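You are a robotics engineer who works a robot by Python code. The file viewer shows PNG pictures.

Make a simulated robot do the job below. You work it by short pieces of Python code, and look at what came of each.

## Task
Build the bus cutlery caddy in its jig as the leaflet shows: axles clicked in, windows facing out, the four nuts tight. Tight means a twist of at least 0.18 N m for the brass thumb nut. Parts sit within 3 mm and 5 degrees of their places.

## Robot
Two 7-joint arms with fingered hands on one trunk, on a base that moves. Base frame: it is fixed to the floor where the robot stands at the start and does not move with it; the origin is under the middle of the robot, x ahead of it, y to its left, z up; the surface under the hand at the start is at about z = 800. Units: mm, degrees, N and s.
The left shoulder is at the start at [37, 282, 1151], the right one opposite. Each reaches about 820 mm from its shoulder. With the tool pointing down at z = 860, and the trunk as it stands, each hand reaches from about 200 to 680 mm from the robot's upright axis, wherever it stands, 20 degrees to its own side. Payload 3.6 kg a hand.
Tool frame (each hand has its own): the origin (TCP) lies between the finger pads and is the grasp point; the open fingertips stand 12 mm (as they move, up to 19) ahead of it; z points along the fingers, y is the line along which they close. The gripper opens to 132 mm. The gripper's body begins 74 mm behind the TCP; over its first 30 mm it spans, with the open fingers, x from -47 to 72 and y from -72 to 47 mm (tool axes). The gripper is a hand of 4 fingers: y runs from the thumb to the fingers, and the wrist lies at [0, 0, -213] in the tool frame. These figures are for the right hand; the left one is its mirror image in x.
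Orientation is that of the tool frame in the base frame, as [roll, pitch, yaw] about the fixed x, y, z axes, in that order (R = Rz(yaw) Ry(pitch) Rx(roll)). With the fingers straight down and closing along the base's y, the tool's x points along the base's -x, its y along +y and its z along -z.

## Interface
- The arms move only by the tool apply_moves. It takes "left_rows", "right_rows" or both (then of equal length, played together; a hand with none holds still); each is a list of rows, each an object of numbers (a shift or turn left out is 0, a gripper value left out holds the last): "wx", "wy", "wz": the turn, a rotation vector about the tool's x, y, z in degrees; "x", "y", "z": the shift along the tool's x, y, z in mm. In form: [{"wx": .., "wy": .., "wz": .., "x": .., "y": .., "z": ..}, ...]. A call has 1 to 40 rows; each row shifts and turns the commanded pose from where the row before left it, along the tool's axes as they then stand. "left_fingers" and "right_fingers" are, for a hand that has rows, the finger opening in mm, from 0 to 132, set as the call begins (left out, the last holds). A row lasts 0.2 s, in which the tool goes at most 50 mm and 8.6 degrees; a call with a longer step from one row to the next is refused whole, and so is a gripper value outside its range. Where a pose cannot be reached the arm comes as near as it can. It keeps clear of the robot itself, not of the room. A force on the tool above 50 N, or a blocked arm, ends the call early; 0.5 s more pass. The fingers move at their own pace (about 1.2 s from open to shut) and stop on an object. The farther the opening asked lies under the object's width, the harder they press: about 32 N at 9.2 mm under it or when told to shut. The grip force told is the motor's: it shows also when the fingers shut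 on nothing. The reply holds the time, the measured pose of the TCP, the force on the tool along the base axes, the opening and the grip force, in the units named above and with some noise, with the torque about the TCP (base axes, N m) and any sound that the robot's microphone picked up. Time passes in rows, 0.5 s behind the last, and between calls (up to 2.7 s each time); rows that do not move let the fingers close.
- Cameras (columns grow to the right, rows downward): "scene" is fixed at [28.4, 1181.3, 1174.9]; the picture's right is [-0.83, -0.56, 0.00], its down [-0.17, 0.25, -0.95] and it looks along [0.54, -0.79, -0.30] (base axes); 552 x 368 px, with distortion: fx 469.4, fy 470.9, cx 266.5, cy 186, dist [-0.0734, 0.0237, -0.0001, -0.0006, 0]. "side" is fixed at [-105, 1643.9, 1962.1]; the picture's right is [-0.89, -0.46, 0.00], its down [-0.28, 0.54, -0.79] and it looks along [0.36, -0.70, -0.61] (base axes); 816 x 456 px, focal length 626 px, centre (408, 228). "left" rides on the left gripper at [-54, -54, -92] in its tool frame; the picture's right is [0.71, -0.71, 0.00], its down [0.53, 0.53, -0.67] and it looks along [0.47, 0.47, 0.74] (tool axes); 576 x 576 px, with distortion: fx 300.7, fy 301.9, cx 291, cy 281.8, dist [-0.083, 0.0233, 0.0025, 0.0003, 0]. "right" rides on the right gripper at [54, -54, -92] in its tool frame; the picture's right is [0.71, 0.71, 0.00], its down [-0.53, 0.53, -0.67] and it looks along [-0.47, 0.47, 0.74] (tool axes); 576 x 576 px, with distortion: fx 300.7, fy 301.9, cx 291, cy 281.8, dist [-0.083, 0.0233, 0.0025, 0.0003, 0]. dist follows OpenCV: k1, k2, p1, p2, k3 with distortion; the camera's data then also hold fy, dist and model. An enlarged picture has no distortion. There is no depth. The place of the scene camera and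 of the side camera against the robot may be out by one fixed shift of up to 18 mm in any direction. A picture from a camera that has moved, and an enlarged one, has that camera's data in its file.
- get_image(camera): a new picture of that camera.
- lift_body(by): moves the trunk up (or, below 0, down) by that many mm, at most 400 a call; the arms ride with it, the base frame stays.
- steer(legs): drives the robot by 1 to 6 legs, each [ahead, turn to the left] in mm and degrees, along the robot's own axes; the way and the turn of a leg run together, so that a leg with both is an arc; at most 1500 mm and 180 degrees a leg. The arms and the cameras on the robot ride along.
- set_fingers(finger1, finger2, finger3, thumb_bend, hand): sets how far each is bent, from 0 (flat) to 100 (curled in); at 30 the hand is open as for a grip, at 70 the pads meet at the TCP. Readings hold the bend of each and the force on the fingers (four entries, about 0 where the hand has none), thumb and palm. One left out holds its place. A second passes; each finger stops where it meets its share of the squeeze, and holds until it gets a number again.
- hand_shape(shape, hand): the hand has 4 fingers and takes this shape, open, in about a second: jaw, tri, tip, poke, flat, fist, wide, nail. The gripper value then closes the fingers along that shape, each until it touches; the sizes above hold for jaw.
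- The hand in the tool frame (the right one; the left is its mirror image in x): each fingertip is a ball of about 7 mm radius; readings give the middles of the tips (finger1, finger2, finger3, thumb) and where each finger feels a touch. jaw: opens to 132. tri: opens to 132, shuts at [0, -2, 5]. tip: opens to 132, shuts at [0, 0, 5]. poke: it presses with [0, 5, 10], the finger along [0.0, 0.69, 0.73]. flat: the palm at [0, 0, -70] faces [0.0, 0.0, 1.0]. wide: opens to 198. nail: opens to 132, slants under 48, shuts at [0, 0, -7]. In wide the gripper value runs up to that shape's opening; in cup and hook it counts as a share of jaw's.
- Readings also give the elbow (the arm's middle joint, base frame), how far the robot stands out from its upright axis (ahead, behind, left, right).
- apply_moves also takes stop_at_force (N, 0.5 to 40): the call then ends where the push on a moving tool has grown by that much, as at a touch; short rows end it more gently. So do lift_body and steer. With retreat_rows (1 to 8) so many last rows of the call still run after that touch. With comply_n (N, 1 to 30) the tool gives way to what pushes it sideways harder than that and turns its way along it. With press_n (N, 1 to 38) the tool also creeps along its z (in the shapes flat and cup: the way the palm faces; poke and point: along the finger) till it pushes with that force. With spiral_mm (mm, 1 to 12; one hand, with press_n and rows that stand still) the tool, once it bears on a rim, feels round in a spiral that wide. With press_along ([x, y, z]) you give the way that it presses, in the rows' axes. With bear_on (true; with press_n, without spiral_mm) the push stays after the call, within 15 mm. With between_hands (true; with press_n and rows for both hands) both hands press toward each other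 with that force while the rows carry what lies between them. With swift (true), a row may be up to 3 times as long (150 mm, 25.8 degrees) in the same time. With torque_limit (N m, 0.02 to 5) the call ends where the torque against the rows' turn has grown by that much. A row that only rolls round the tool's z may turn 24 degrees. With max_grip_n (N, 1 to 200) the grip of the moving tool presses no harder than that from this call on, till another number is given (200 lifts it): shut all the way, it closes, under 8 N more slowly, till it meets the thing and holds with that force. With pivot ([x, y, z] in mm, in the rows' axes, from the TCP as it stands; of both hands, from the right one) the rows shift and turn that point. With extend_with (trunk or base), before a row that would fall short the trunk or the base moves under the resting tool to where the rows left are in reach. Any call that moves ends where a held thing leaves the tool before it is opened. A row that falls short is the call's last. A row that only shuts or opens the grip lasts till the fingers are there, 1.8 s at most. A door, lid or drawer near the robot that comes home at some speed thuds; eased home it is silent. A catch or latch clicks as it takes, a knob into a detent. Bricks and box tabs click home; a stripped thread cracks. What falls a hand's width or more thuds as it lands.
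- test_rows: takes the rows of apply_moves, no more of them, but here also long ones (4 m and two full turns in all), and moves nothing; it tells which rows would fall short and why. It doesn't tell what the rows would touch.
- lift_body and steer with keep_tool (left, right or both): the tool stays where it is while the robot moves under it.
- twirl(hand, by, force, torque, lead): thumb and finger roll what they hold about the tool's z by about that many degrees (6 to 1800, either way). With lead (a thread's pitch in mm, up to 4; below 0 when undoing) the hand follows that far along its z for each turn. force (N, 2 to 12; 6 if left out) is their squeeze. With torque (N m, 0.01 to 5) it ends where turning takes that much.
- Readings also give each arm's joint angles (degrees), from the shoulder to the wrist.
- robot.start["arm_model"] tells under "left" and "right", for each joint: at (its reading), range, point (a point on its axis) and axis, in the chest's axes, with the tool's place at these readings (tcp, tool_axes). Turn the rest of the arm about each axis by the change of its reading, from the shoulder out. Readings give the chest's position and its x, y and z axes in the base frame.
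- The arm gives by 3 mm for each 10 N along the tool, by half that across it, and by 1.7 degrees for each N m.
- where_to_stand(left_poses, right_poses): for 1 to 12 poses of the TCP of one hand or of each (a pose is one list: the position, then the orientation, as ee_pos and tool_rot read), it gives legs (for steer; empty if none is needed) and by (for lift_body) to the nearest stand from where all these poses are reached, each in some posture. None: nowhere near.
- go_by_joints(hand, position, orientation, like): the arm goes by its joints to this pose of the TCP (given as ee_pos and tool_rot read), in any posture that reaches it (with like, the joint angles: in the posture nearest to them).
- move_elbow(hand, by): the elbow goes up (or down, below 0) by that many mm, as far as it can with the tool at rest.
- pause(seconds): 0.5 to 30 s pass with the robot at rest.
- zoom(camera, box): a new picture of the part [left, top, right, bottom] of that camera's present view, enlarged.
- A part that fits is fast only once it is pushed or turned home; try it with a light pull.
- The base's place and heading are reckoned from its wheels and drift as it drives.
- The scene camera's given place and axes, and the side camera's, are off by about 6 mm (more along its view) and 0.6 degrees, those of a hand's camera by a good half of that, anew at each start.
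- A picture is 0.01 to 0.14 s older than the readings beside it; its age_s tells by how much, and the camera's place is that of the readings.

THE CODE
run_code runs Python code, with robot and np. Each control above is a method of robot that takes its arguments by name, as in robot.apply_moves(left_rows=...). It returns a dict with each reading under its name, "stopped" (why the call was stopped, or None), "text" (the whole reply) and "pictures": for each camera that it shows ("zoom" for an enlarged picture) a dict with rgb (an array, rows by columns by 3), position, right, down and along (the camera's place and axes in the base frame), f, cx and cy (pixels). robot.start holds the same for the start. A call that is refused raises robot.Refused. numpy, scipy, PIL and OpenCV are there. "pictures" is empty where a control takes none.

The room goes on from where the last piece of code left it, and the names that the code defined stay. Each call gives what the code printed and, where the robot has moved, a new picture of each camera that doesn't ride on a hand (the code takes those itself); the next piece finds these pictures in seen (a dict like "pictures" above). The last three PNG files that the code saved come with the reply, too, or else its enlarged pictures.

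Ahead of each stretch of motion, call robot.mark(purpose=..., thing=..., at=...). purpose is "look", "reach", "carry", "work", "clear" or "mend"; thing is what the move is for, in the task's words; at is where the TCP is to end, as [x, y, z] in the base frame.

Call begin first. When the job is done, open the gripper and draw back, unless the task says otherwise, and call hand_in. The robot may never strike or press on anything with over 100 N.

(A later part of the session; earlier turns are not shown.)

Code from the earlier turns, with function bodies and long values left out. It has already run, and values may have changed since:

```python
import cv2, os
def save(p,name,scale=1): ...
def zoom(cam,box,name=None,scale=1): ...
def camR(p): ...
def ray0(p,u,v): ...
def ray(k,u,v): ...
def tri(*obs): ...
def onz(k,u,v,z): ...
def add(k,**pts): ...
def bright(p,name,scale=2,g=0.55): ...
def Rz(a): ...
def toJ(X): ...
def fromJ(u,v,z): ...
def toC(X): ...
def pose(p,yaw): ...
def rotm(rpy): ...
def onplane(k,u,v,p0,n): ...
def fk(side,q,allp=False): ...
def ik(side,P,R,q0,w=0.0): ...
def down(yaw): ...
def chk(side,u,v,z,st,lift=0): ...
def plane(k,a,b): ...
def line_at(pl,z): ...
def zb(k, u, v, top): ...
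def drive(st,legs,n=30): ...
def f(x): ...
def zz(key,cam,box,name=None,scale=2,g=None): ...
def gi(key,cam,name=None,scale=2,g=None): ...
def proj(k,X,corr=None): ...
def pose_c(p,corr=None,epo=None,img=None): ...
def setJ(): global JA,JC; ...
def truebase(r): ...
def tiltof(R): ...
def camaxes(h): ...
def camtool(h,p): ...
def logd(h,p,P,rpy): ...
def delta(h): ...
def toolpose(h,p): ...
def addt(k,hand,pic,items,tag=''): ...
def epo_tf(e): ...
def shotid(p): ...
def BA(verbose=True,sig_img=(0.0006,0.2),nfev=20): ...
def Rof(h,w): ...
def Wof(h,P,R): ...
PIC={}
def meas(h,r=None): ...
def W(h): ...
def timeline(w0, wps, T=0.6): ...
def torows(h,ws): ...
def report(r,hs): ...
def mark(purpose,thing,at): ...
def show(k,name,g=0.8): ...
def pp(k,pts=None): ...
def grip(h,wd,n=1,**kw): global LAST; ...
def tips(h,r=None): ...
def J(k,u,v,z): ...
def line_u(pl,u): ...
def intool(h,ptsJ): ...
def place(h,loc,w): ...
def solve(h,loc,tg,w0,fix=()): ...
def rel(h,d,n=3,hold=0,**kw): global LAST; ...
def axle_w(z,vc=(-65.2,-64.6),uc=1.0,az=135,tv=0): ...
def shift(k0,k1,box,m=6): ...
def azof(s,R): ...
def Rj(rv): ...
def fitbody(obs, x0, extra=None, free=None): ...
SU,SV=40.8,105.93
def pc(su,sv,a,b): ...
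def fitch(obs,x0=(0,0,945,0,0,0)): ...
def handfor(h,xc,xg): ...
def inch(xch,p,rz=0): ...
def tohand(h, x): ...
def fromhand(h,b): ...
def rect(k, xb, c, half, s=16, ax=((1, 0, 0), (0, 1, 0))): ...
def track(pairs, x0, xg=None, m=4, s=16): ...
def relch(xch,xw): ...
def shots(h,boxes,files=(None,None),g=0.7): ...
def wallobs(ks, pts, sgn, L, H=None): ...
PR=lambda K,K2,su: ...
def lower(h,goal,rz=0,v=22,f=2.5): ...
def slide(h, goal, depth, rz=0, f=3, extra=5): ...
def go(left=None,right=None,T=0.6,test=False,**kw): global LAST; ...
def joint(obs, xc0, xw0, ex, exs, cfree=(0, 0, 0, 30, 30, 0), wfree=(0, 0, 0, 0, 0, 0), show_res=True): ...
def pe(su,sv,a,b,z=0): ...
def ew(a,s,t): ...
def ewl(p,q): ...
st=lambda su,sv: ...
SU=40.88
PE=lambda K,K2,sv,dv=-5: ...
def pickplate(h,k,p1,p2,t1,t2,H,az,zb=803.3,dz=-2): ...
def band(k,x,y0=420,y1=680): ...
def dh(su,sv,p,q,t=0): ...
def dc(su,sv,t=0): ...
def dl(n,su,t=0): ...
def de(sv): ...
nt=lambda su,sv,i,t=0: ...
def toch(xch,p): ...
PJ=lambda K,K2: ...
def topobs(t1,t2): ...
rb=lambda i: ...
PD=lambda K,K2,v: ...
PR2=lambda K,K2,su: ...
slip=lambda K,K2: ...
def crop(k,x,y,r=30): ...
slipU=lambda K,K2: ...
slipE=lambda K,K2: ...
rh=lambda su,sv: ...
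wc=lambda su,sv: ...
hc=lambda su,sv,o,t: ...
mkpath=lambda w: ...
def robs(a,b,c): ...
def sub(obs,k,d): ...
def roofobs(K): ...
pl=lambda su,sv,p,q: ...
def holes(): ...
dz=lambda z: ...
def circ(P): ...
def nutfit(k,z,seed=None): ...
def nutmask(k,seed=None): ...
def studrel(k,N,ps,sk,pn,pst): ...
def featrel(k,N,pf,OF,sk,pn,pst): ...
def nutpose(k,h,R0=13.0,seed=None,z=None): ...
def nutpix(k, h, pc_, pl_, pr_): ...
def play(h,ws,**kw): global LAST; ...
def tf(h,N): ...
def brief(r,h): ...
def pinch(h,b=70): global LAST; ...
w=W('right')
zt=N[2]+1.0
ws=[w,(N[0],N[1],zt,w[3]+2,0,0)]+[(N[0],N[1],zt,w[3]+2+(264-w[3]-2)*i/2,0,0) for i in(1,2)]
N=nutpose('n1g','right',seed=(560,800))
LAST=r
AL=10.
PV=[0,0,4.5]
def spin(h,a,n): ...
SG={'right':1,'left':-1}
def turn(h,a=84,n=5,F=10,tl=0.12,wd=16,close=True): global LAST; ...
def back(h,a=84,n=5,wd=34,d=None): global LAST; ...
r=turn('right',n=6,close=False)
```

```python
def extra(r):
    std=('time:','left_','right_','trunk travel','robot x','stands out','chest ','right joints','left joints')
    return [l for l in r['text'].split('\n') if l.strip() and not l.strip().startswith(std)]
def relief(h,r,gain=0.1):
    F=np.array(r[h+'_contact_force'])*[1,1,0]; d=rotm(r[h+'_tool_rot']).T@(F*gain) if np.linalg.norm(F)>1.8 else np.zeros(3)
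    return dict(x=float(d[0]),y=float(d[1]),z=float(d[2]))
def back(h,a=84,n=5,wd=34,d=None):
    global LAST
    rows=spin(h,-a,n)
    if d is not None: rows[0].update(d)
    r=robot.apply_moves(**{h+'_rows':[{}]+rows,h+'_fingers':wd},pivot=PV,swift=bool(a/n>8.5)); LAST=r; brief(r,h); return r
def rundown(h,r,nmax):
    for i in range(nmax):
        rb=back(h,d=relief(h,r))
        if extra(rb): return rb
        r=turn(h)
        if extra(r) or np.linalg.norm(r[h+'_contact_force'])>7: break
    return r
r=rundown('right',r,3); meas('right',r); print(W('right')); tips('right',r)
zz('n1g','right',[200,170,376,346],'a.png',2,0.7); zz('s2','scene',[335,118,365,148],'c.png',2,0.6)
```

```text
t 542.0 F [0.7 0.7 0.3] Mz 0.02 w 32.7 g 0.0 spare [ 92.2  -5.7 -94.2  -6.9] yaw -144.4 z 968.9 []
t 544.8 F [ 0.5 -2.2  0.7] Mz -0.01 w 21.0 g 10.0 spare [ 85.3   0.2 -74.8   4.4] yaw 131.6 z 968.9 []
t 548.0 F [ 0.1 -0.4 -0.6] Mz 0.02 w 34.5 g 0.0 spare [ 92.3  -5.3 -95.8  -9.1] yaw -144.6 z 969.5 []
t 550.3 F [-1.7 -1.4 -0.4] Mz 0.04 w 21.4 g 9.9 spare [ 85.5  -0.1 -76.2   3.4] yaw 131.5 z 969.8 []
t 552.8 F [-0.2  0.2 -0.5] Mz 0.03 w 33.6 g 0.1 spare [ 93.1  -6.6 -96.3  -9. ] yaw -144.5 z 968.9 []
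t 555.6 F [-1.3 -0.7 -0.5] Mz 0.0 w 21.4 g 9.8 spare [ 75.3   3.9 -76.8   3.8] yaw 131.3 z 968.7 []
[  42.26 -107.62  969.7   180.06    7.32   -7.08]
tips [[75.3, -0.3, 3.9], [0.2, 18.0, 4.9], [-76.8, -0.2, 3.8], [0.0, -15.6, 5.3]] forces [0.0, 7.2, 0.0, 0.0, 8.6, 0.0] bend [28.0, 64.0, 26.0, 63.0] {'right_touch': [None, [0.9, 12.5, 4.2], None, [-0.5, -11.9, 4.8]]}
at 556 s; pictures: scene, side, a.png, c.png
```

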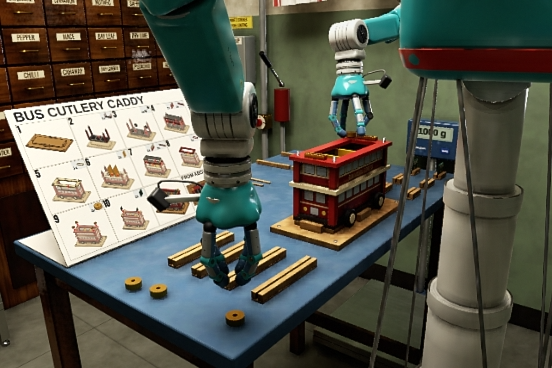

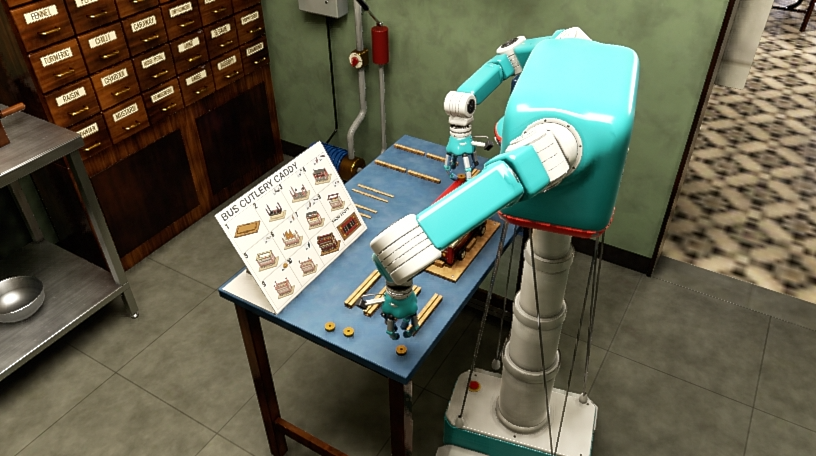

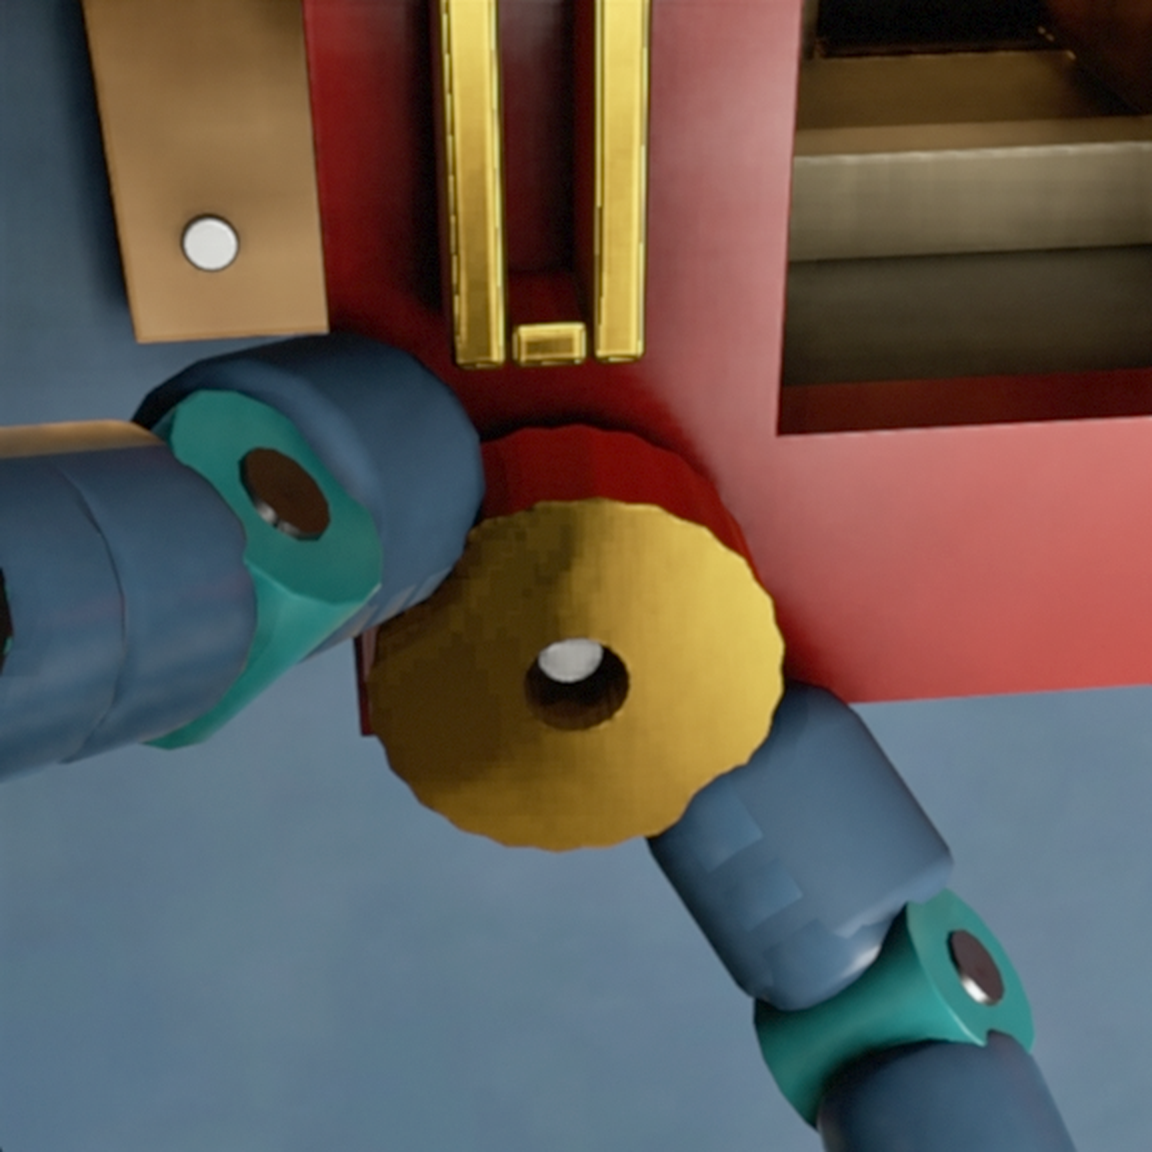

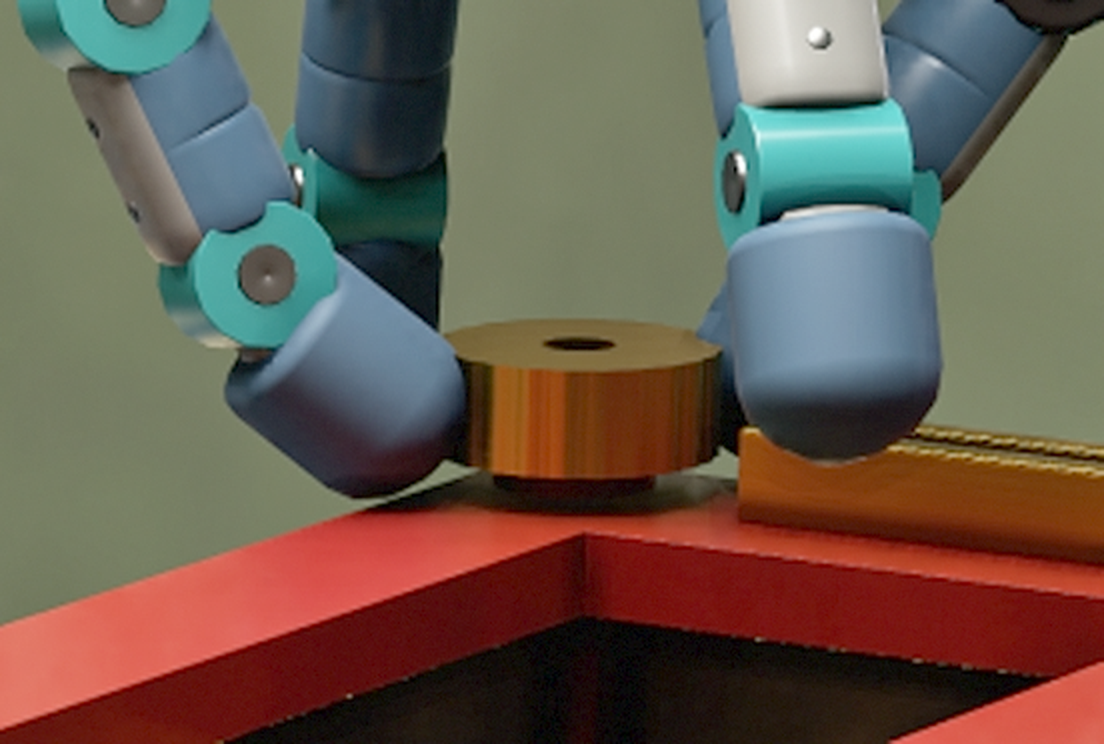

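```python
r=rundown('right',r,4); meas('right',r); print(W('right')); tips('right',r)
zz('n1g','right',[200,170,376,346],'a.png',2,0.7); zz('s2','scene',[335,118,365,148],'c.png',2,0.6)
```

```text
t 558.6 F [-0.6 -0.2  0.3] Mz 0.01 w 34.0 g 0.0 spare [ 89.4  -4.4 -93.4  -7.4] yaw -144.6 z 969.4 []
t 561.3 F [ 0.8 -0.8 -0.4] Mz 0.02 w 22.8 g 10.0 spare [ 75.1   3.1 -81.1   1.8] yaw 131.7 z 969.7 []
t 564.0 F [ 0.5 -0.6 -1. ] Mz -0.01 w 34.7 g 0.1 spare [ 96.4  -8.7 -95.8  -9.2] yaw -144.5 z 971.0 []
t 566.4 F [-0.8 -1.9 -0.4] Mz 0.04 w 21.5 g 10.0 spare [ 76.5   3.9 -79.4   2.2] yaw 131.3 z 971.0 []
t 568.7 F [ 0.2 -0.3 -0.4] Mz 0.02 w 33.8 g 0.0 spare [ 94.   -7.3 -96.1  -9.3] yaw -144.4 z 971.4 []
t 571.0 F [ 0.5  0.8 -0.8] Mz 0.02 w 22.3 g 10.1 spare [ 75.2   4.3 -76.3   4. ] yaw 131.3 z 970.8 []
t 574.2 F [ 0.3 -0.2 -0.2] Mz 0.0 w 34.0 g 0.0 spare [ 95.6  -8.7 -96.1  -9.7] yaw -144.7 z 969.7 []
t 576.7 F [-1.   1.  -0.3] Mz 0.02 w 22.2 g 9.9 spare [ 77.4   3.  -75.5   3.6] yaw 131.4 z 968.6 []
[  41.83 -106.36  968.88  180.05    7.06   -7.05]
tips [[77.4, 0.2, 3.0], [-1.1, 16.2, 4.9], [-75.5, 0.5, 3.6], [-0.4, -16.6, 4.5]] forces [0.1, 8.8, 0.0, 0.0, 7.9, 0.1] bend [26.0, 64.0, 27.0, 63.0] {'right_touch': [None, [-1.2, 11.8, 4.8], None, [0.6, -13.2, 5.0]]}
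at 577 s; pictures: scene, side, a.png, c.png
```

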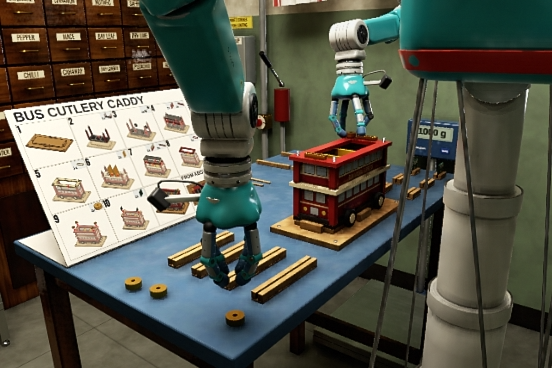

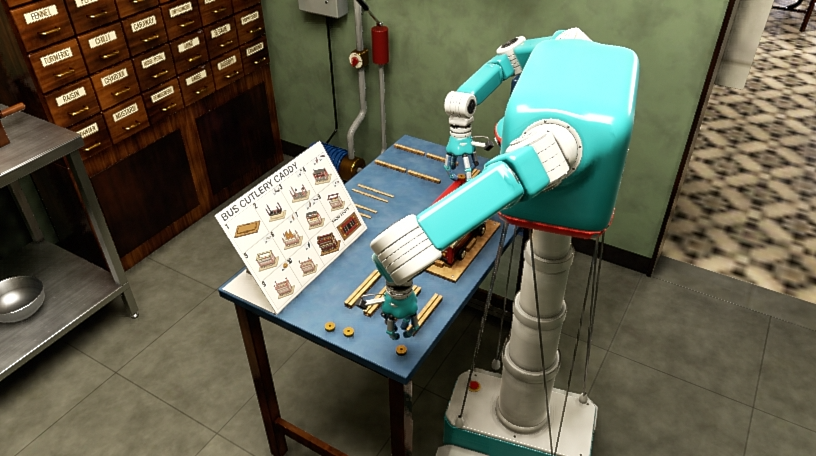

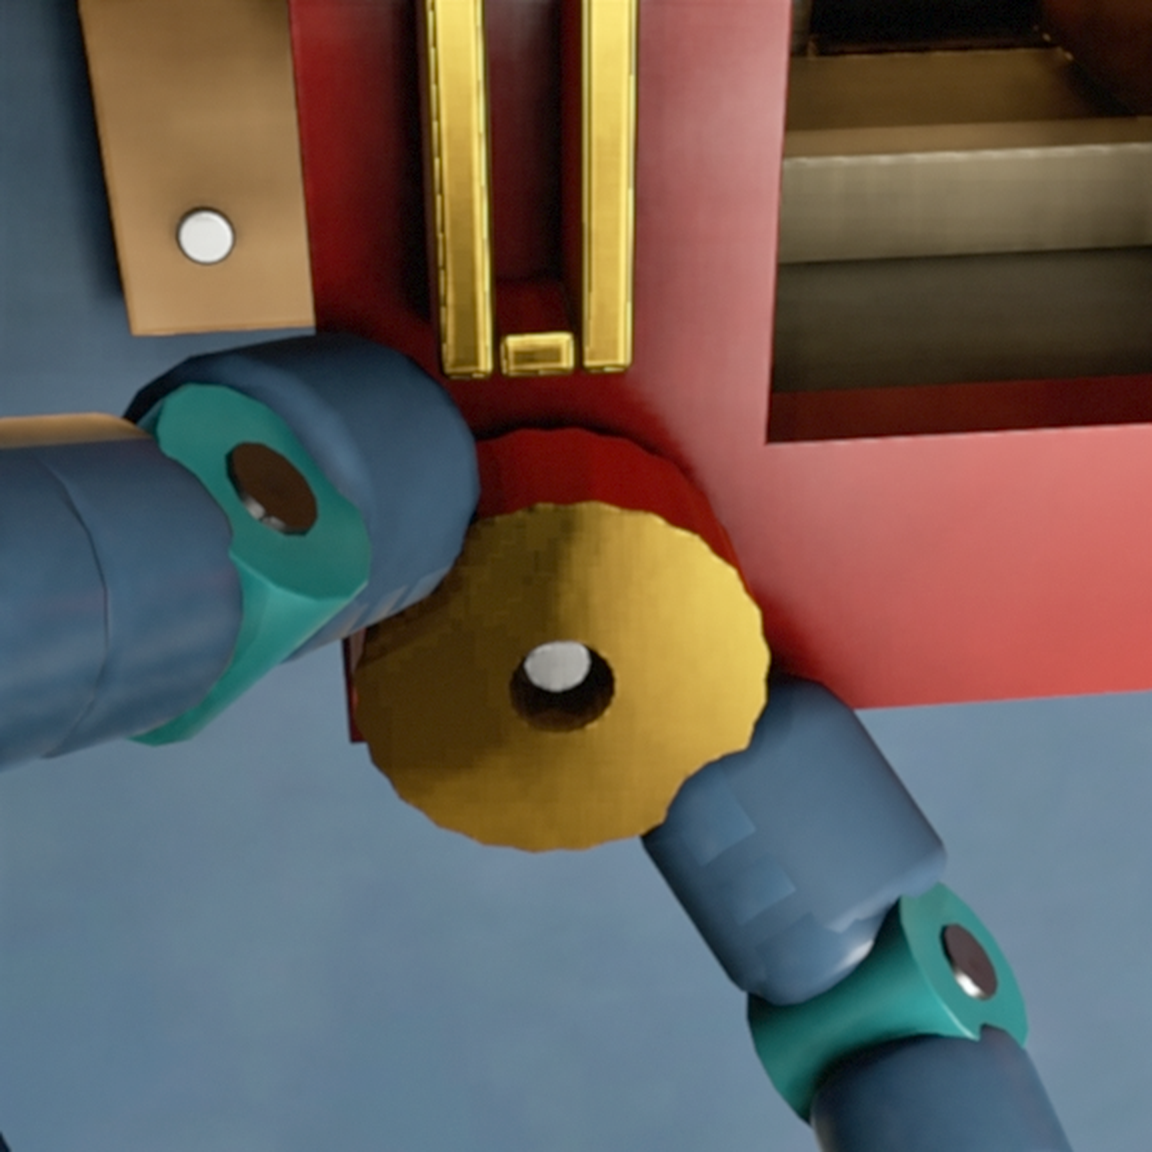

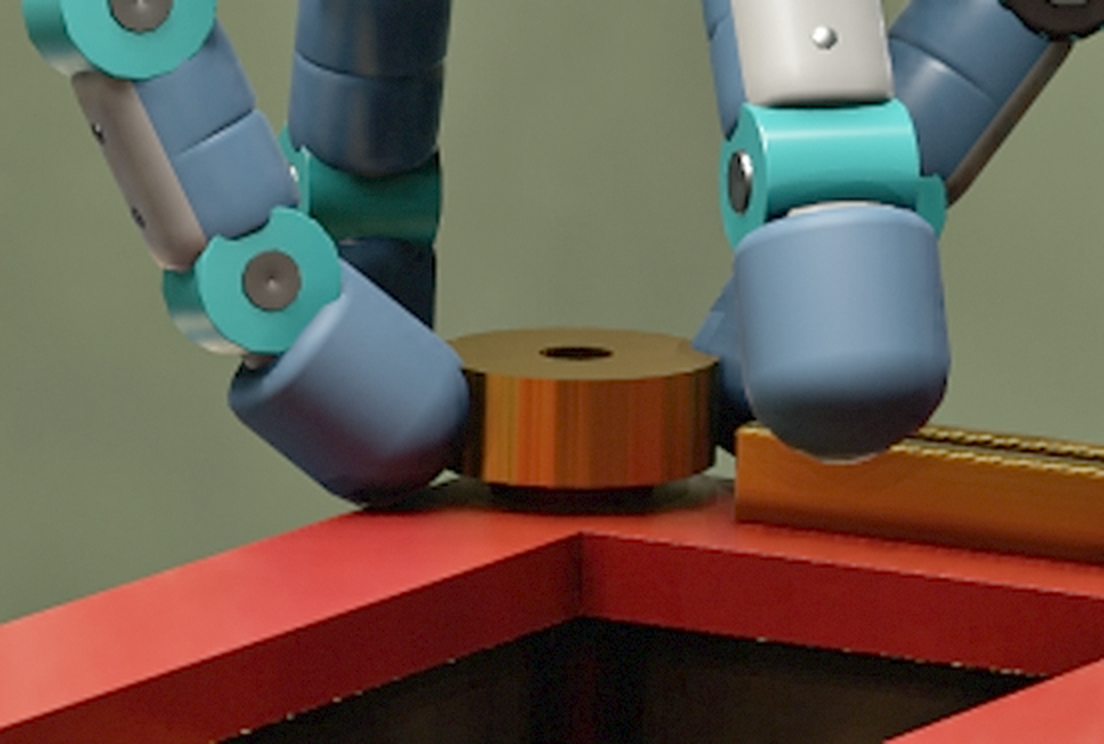

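```python
r=rundown('right',r,3); meas('right',r); print(W('right')); tips('right',r)
zz('n1g','right',[200,170,376,346],'a.png',2,0.7); zz('s2','scene',[335,118,365,148],'c.png',2,0.6)
```

```text
t 579.3 F [-0.3  0.7  0.3] Mz 0.02 w 34.2 g 0.0 spare [ 95.   -7.9 -95.6  -9.9] yaw -144.4 z 969.8 []
t 582.0 F [0.4 0.5 0.4] Mz 0.14 w 20.6 g 9.9 spare [ 75.    3.6 -75.1   4.3] yaw 131.9 z 969.0 ['stopped in row 6 (right hand): the torque grew by the amount asked; the commanded pose is now the measured one']
[  42.1  -107.47  968.61  180.64    7.2    -7.03]
tips [[75.0, 0.2, 3.6], [0.0, 16.2, 4.8], [-75.1, -0.1, 4.3], [-0.2, -16.9, 4.0]] forces [0.1, 10.2, 0.0, 0.0, 9.3, 0.0] bend [27.0, 64.0, 28.0, 63.0] {'right_touch': [None, [-0.5, 12.0, 5.1], None, [0.6, -12.4, 4.2]]}
at 582 s; pictures: scene, side, a.png, c.png
```

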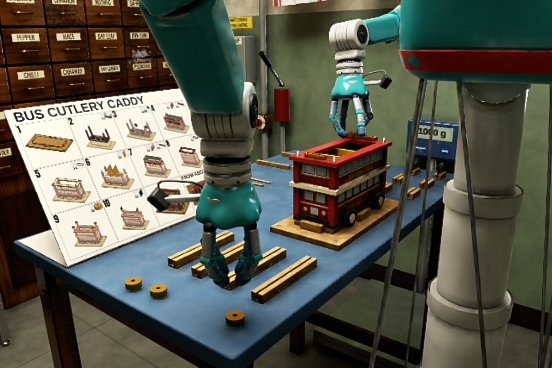

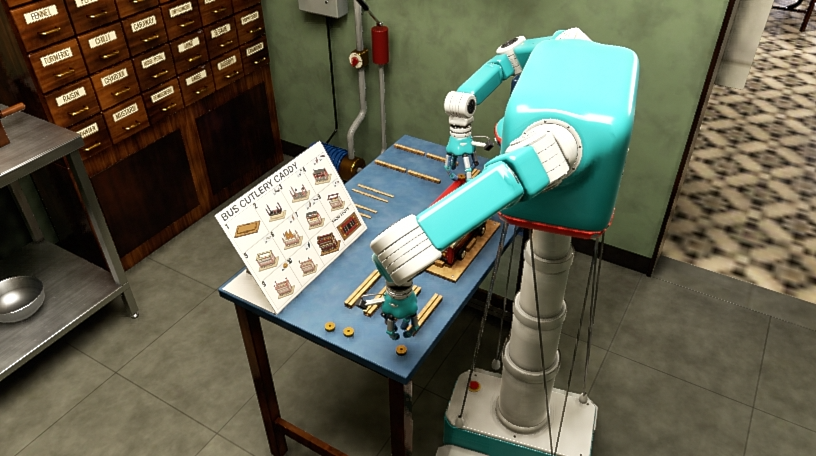

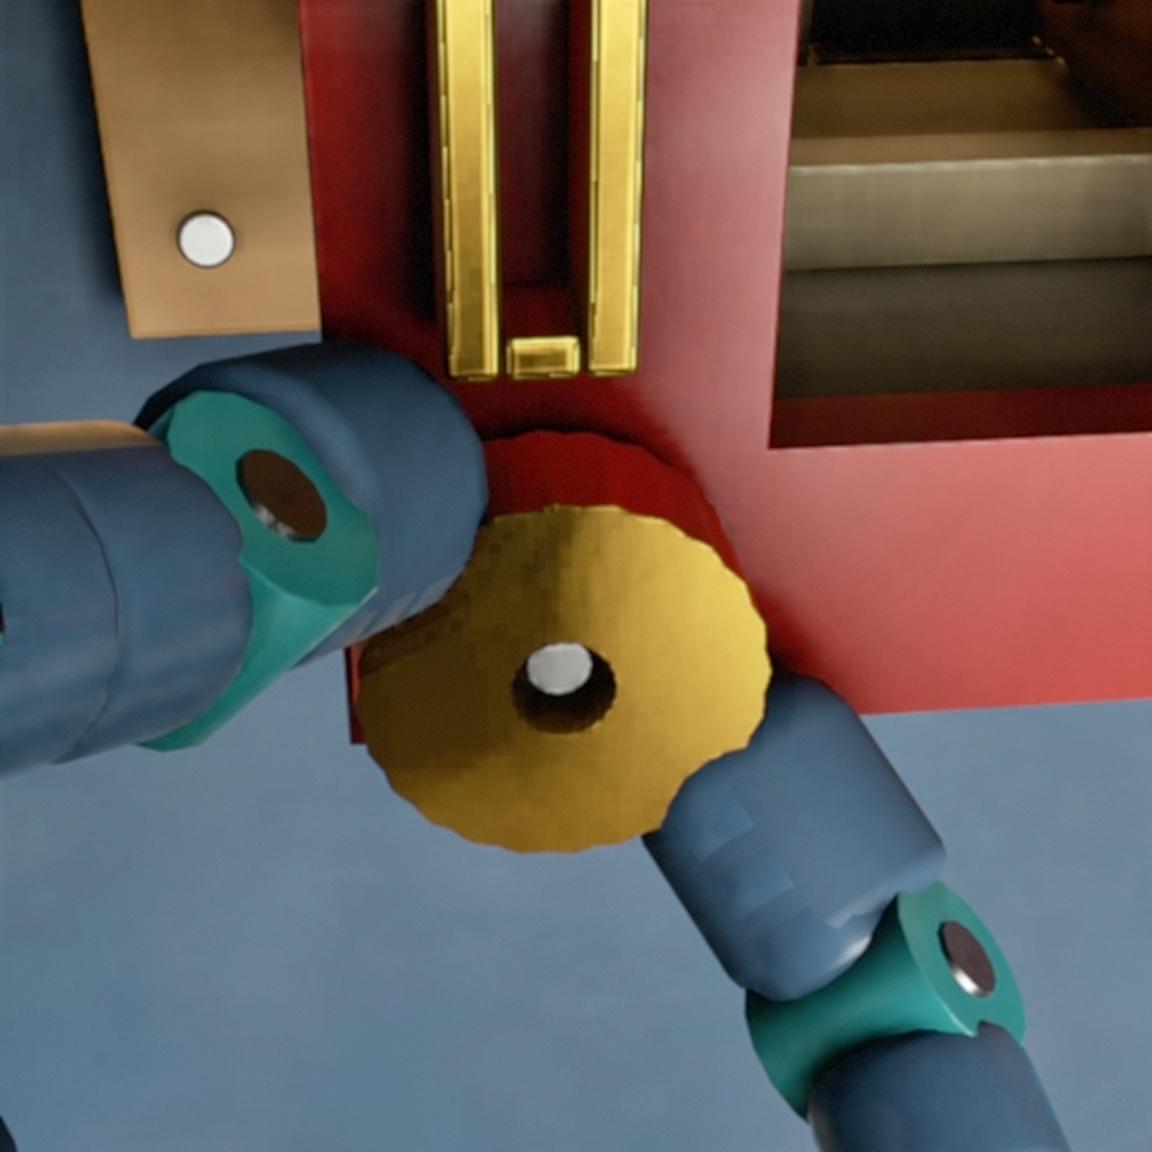

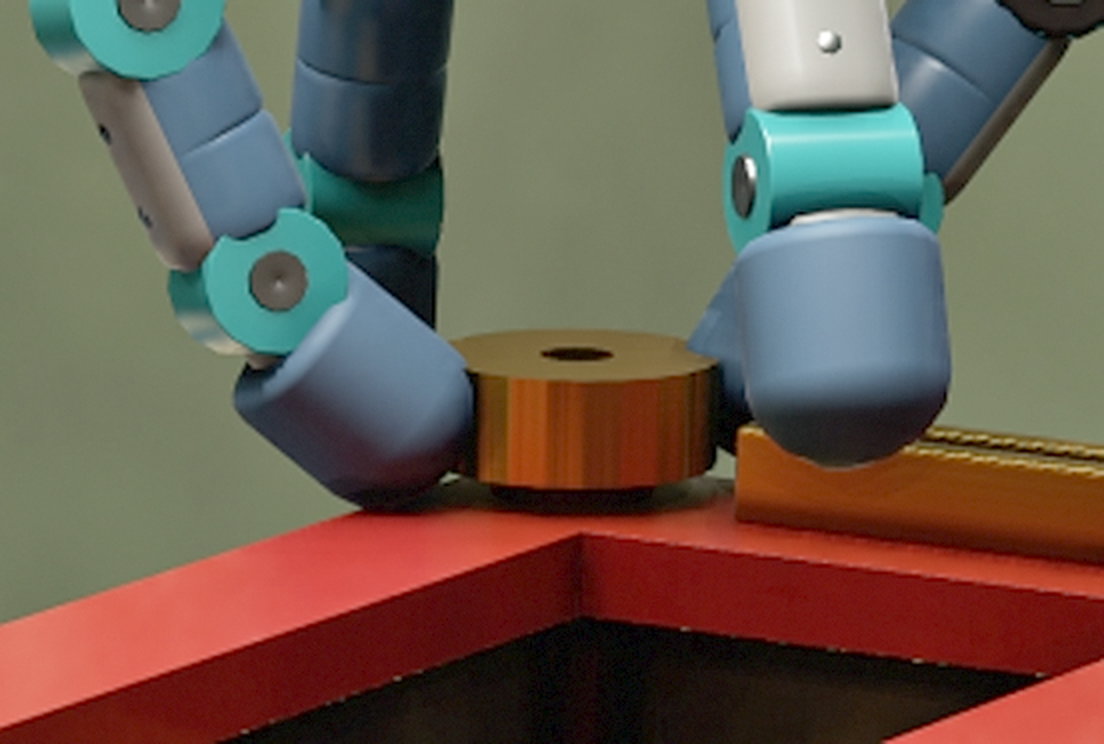

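```python
def tighten(h,tl=0.25,a=72,n=18):
    global LAST
    r=robot.apply_moves(**{h+'_rows':[{}]+spin(h,a,n),h+'_fingers':14},max_grip_n=28,torque_limit=tl,pivot=PV); LAST=r; brief(r,h)
    print('  moment',r[h+'_moment'],'ff',r[h+'_finger forces'],r.get(h+'_touch')); return r
rb=back('right',a=63,n=4)
r=tighten('right',a=60,n=15); meas('right',r); print(W('right'))
zz('n1g','right',[200,170,376,346],'a.png',2,0.7); zz('s2','scene',[335,118,365,148],'c.png',2,0.6)
```

```text
t 584.9 F [ 0.9 -0.5  0.2] Mz 0.01 w 32.3 g 0.0 spare [ 96.3  -8.6 -94.9  -8.3] yaw -165.4 z 969.0 []
t 589.2 F [-0.9 -0.2 -0.6] Mz 0.2 w 22.4 g 27.9 spare [ 74.8   3.9 -78.    3.1] yaw 166.3 z 966.9 ['stopped in row 9 (right hand): the torque grew by the amount asked; the commanded pose is now the measured one']
  moment [0.0, 0.01, 0.2] ff [0.0, 25.3, 0.0, 0.0, 25.9, 0.1] [None, [-0.5, 11.6, 4.2], None, [0.0, -11.7, 3.2]]
[  40.82 -107.71  966.87  215.02    9.96   -1.73]
at 589 s; pictures: scene, side, a.png, c.png
```

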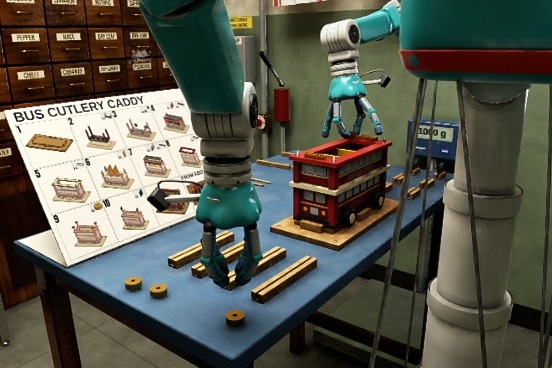

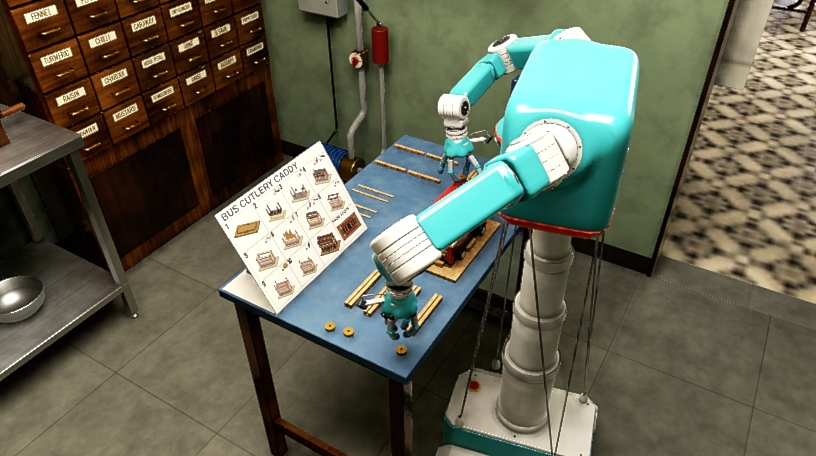

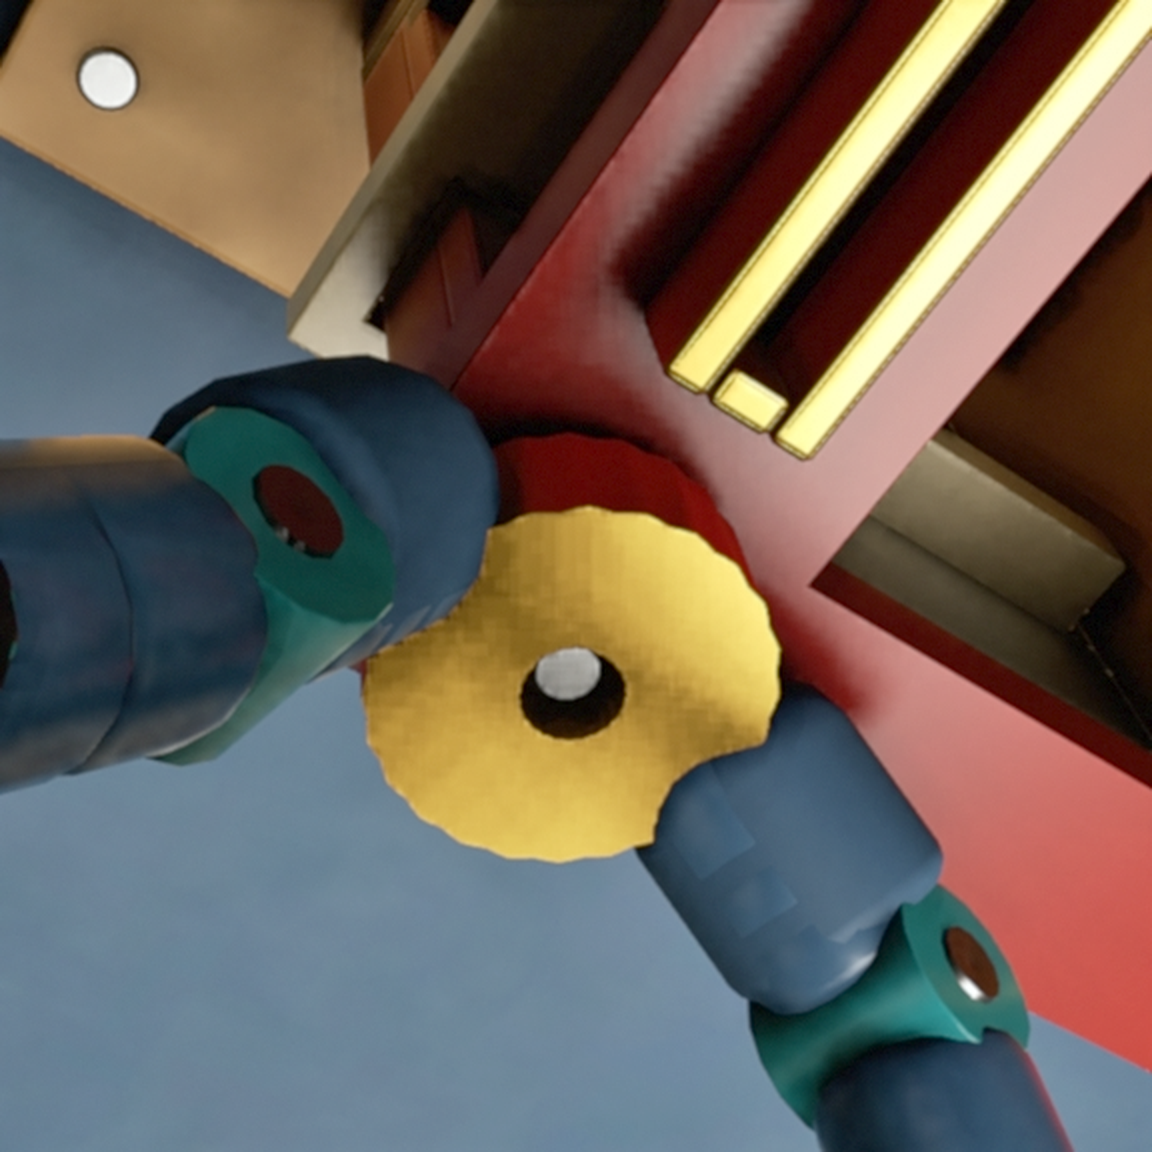

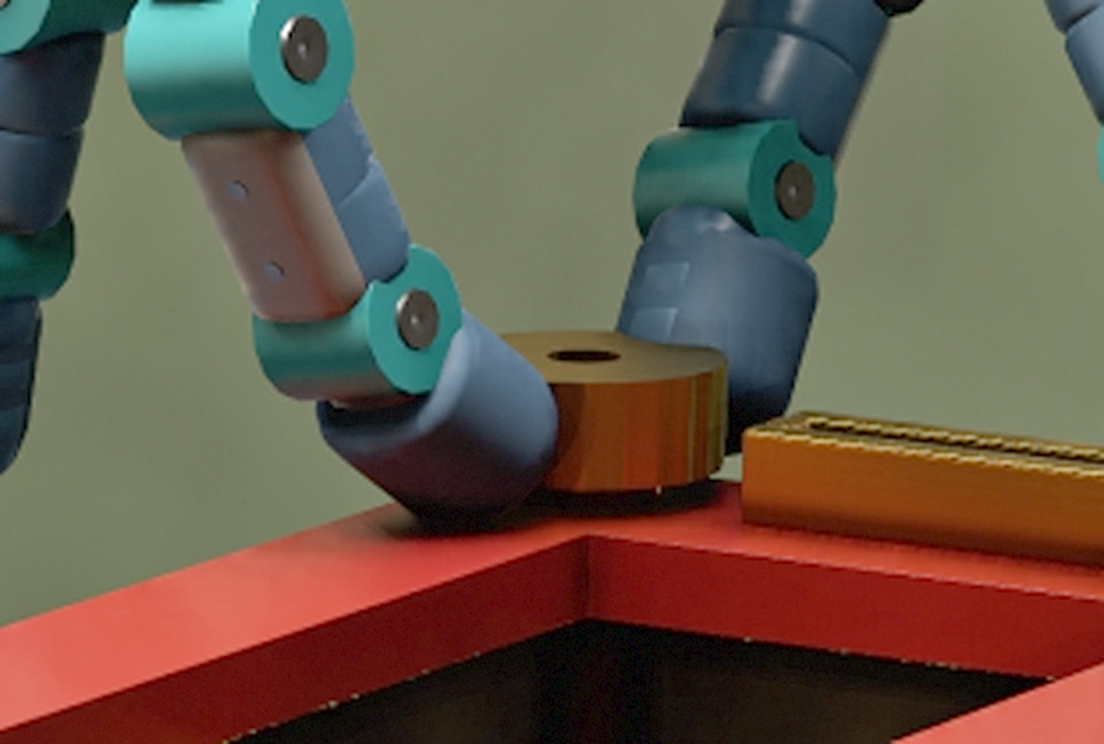

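```python
r=robot.apply_moves(right_rows=spin('right',15,5),torque_limit=0.11,pivot=PV); LAST=r; brief(r,'right'); print(r['right_moment'],r['right_finger forces'],r['right_touch'])
meas('right',r); print(W('right'))
zz('n1h','right',[200,170,376,346],'a.png',2,0.7)
```

```text
t 590.6 F [-0.4  0.7  1.5] Mz 0.25 w 22.4 g 27.8 spare [ 74.8   3.9 -78.    3.1] yaw 157.8 z 966.7 ['stopped in row 4 (right hand): the torque grew by the amount asked; the commanded pose is now the measured one']
[0.02, 0.01, 0.25] [0.1, 27.3, 0.0, 0.0, 26.6, 0.1] [None, [-0.8, 12.2, 4.3], None, [0.4, -11.7, 3.1]]
[  41.67 -108.01  967.5   206.49    9.74   -3.28]
at 591 s; pictures: scene, side, a.png
```

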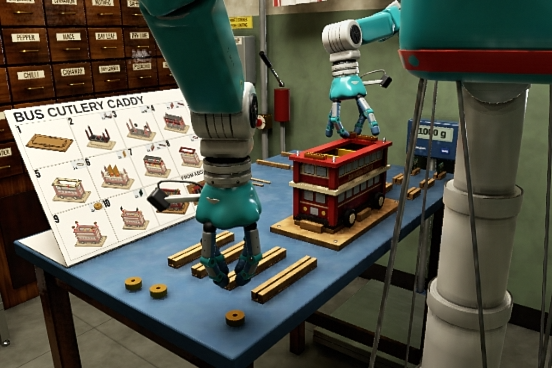

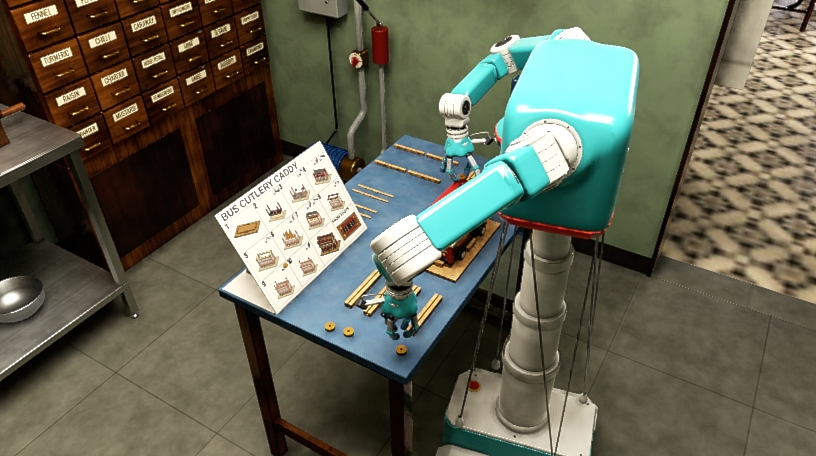

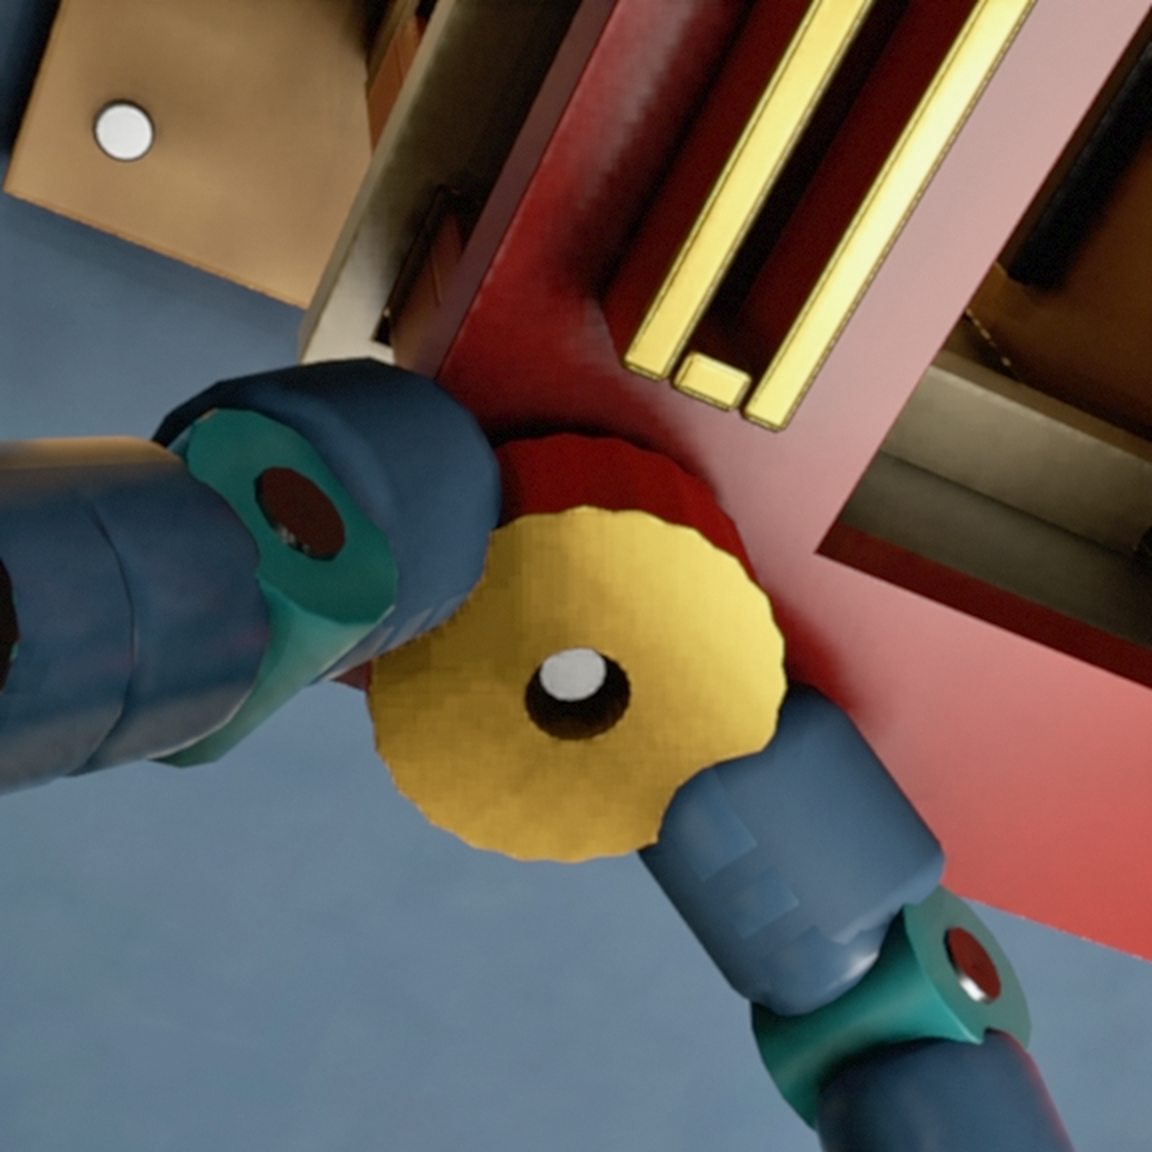

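```python
meas('left'); w=W('left'); print(w)
def lean(h,az,s,al=10):
    # tilt so that the spare finger +x (s=1) or -x (s=-1) is raised
    R=Rof(h,np.array([0,0,0,az,0,0.]))@cv2.Rodrigues(np.radians([0,s*al,0.]))[0]
    return Wof(h,fromJ(0,0,0),R)[3:]
print(lean('right',180,1),lean('left',-6,1),lean('left',-6,-1))
for (su,sv) in [(-1,1),(1,1),(-1,-1)]:
    s=su
    ws=[w,(-60,300,1000,-20,0,0),(su*SU,sv*SV,1000,-6,0,0),(su*SU,sv*SV,970,-6,0,0),(su*SU,sv*SV,968,*lean('left',-6,s)),(su*SU,sv*SV,968,*lean('left',-48,s)),(su*SU,sv*SV,968,*lean('left',-90,s))]
    print(su,sv,robot.test_rows(left_rows=torows('left',[np.array(x,float) for x in ws]))['text'][:400])
show(PIC['left'],'a.png',0.7); zz('s','scene',[110,225,330,345],'b.png',2,0.7)
```

```text
[-78.28 434.68 879.83  44.85  -0.13   0.01]
[180.     7.04  -7.04] [-6.    7.73  6.26] [-6.   -7.73 -6.26]
-1 1 every row is in reach
left fingertips at the last pose, as now bent (base frame): [[430.0, 421.0, 965.0], [432.0, 442.0, 962.0], [411.0, 443.0, 960.0], [410.0, 423.0, 962.0]]
1 1 every row is in reach
left fingertips at the last pose, as now bent (base frame): [[510.0, 417.0, 960.0], [512.0, 438.0, 962.0], [491.0, 439.0, 965.0], [490.0, 419.0, 963.0]]
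-1 -1 left hand would fall short: row 2, 3, 4, 5, 6 (row 2: the arm would meet the robot's body; short by 68.0 mm and 3.0 degrees; the last pose is in reach with the trunk moved by -450.0 mm; with extend_with the robot looks for a place from which the rows are in reach)
left fingertips at the last pose, as now bent (base frame): [[416.0, 209.0, 965.0], [418.0, 230.0, 962.0], [397.0, 231.0, 960.0], [396.
at 591 s; pictures: scene, side, a.png, b.png
```

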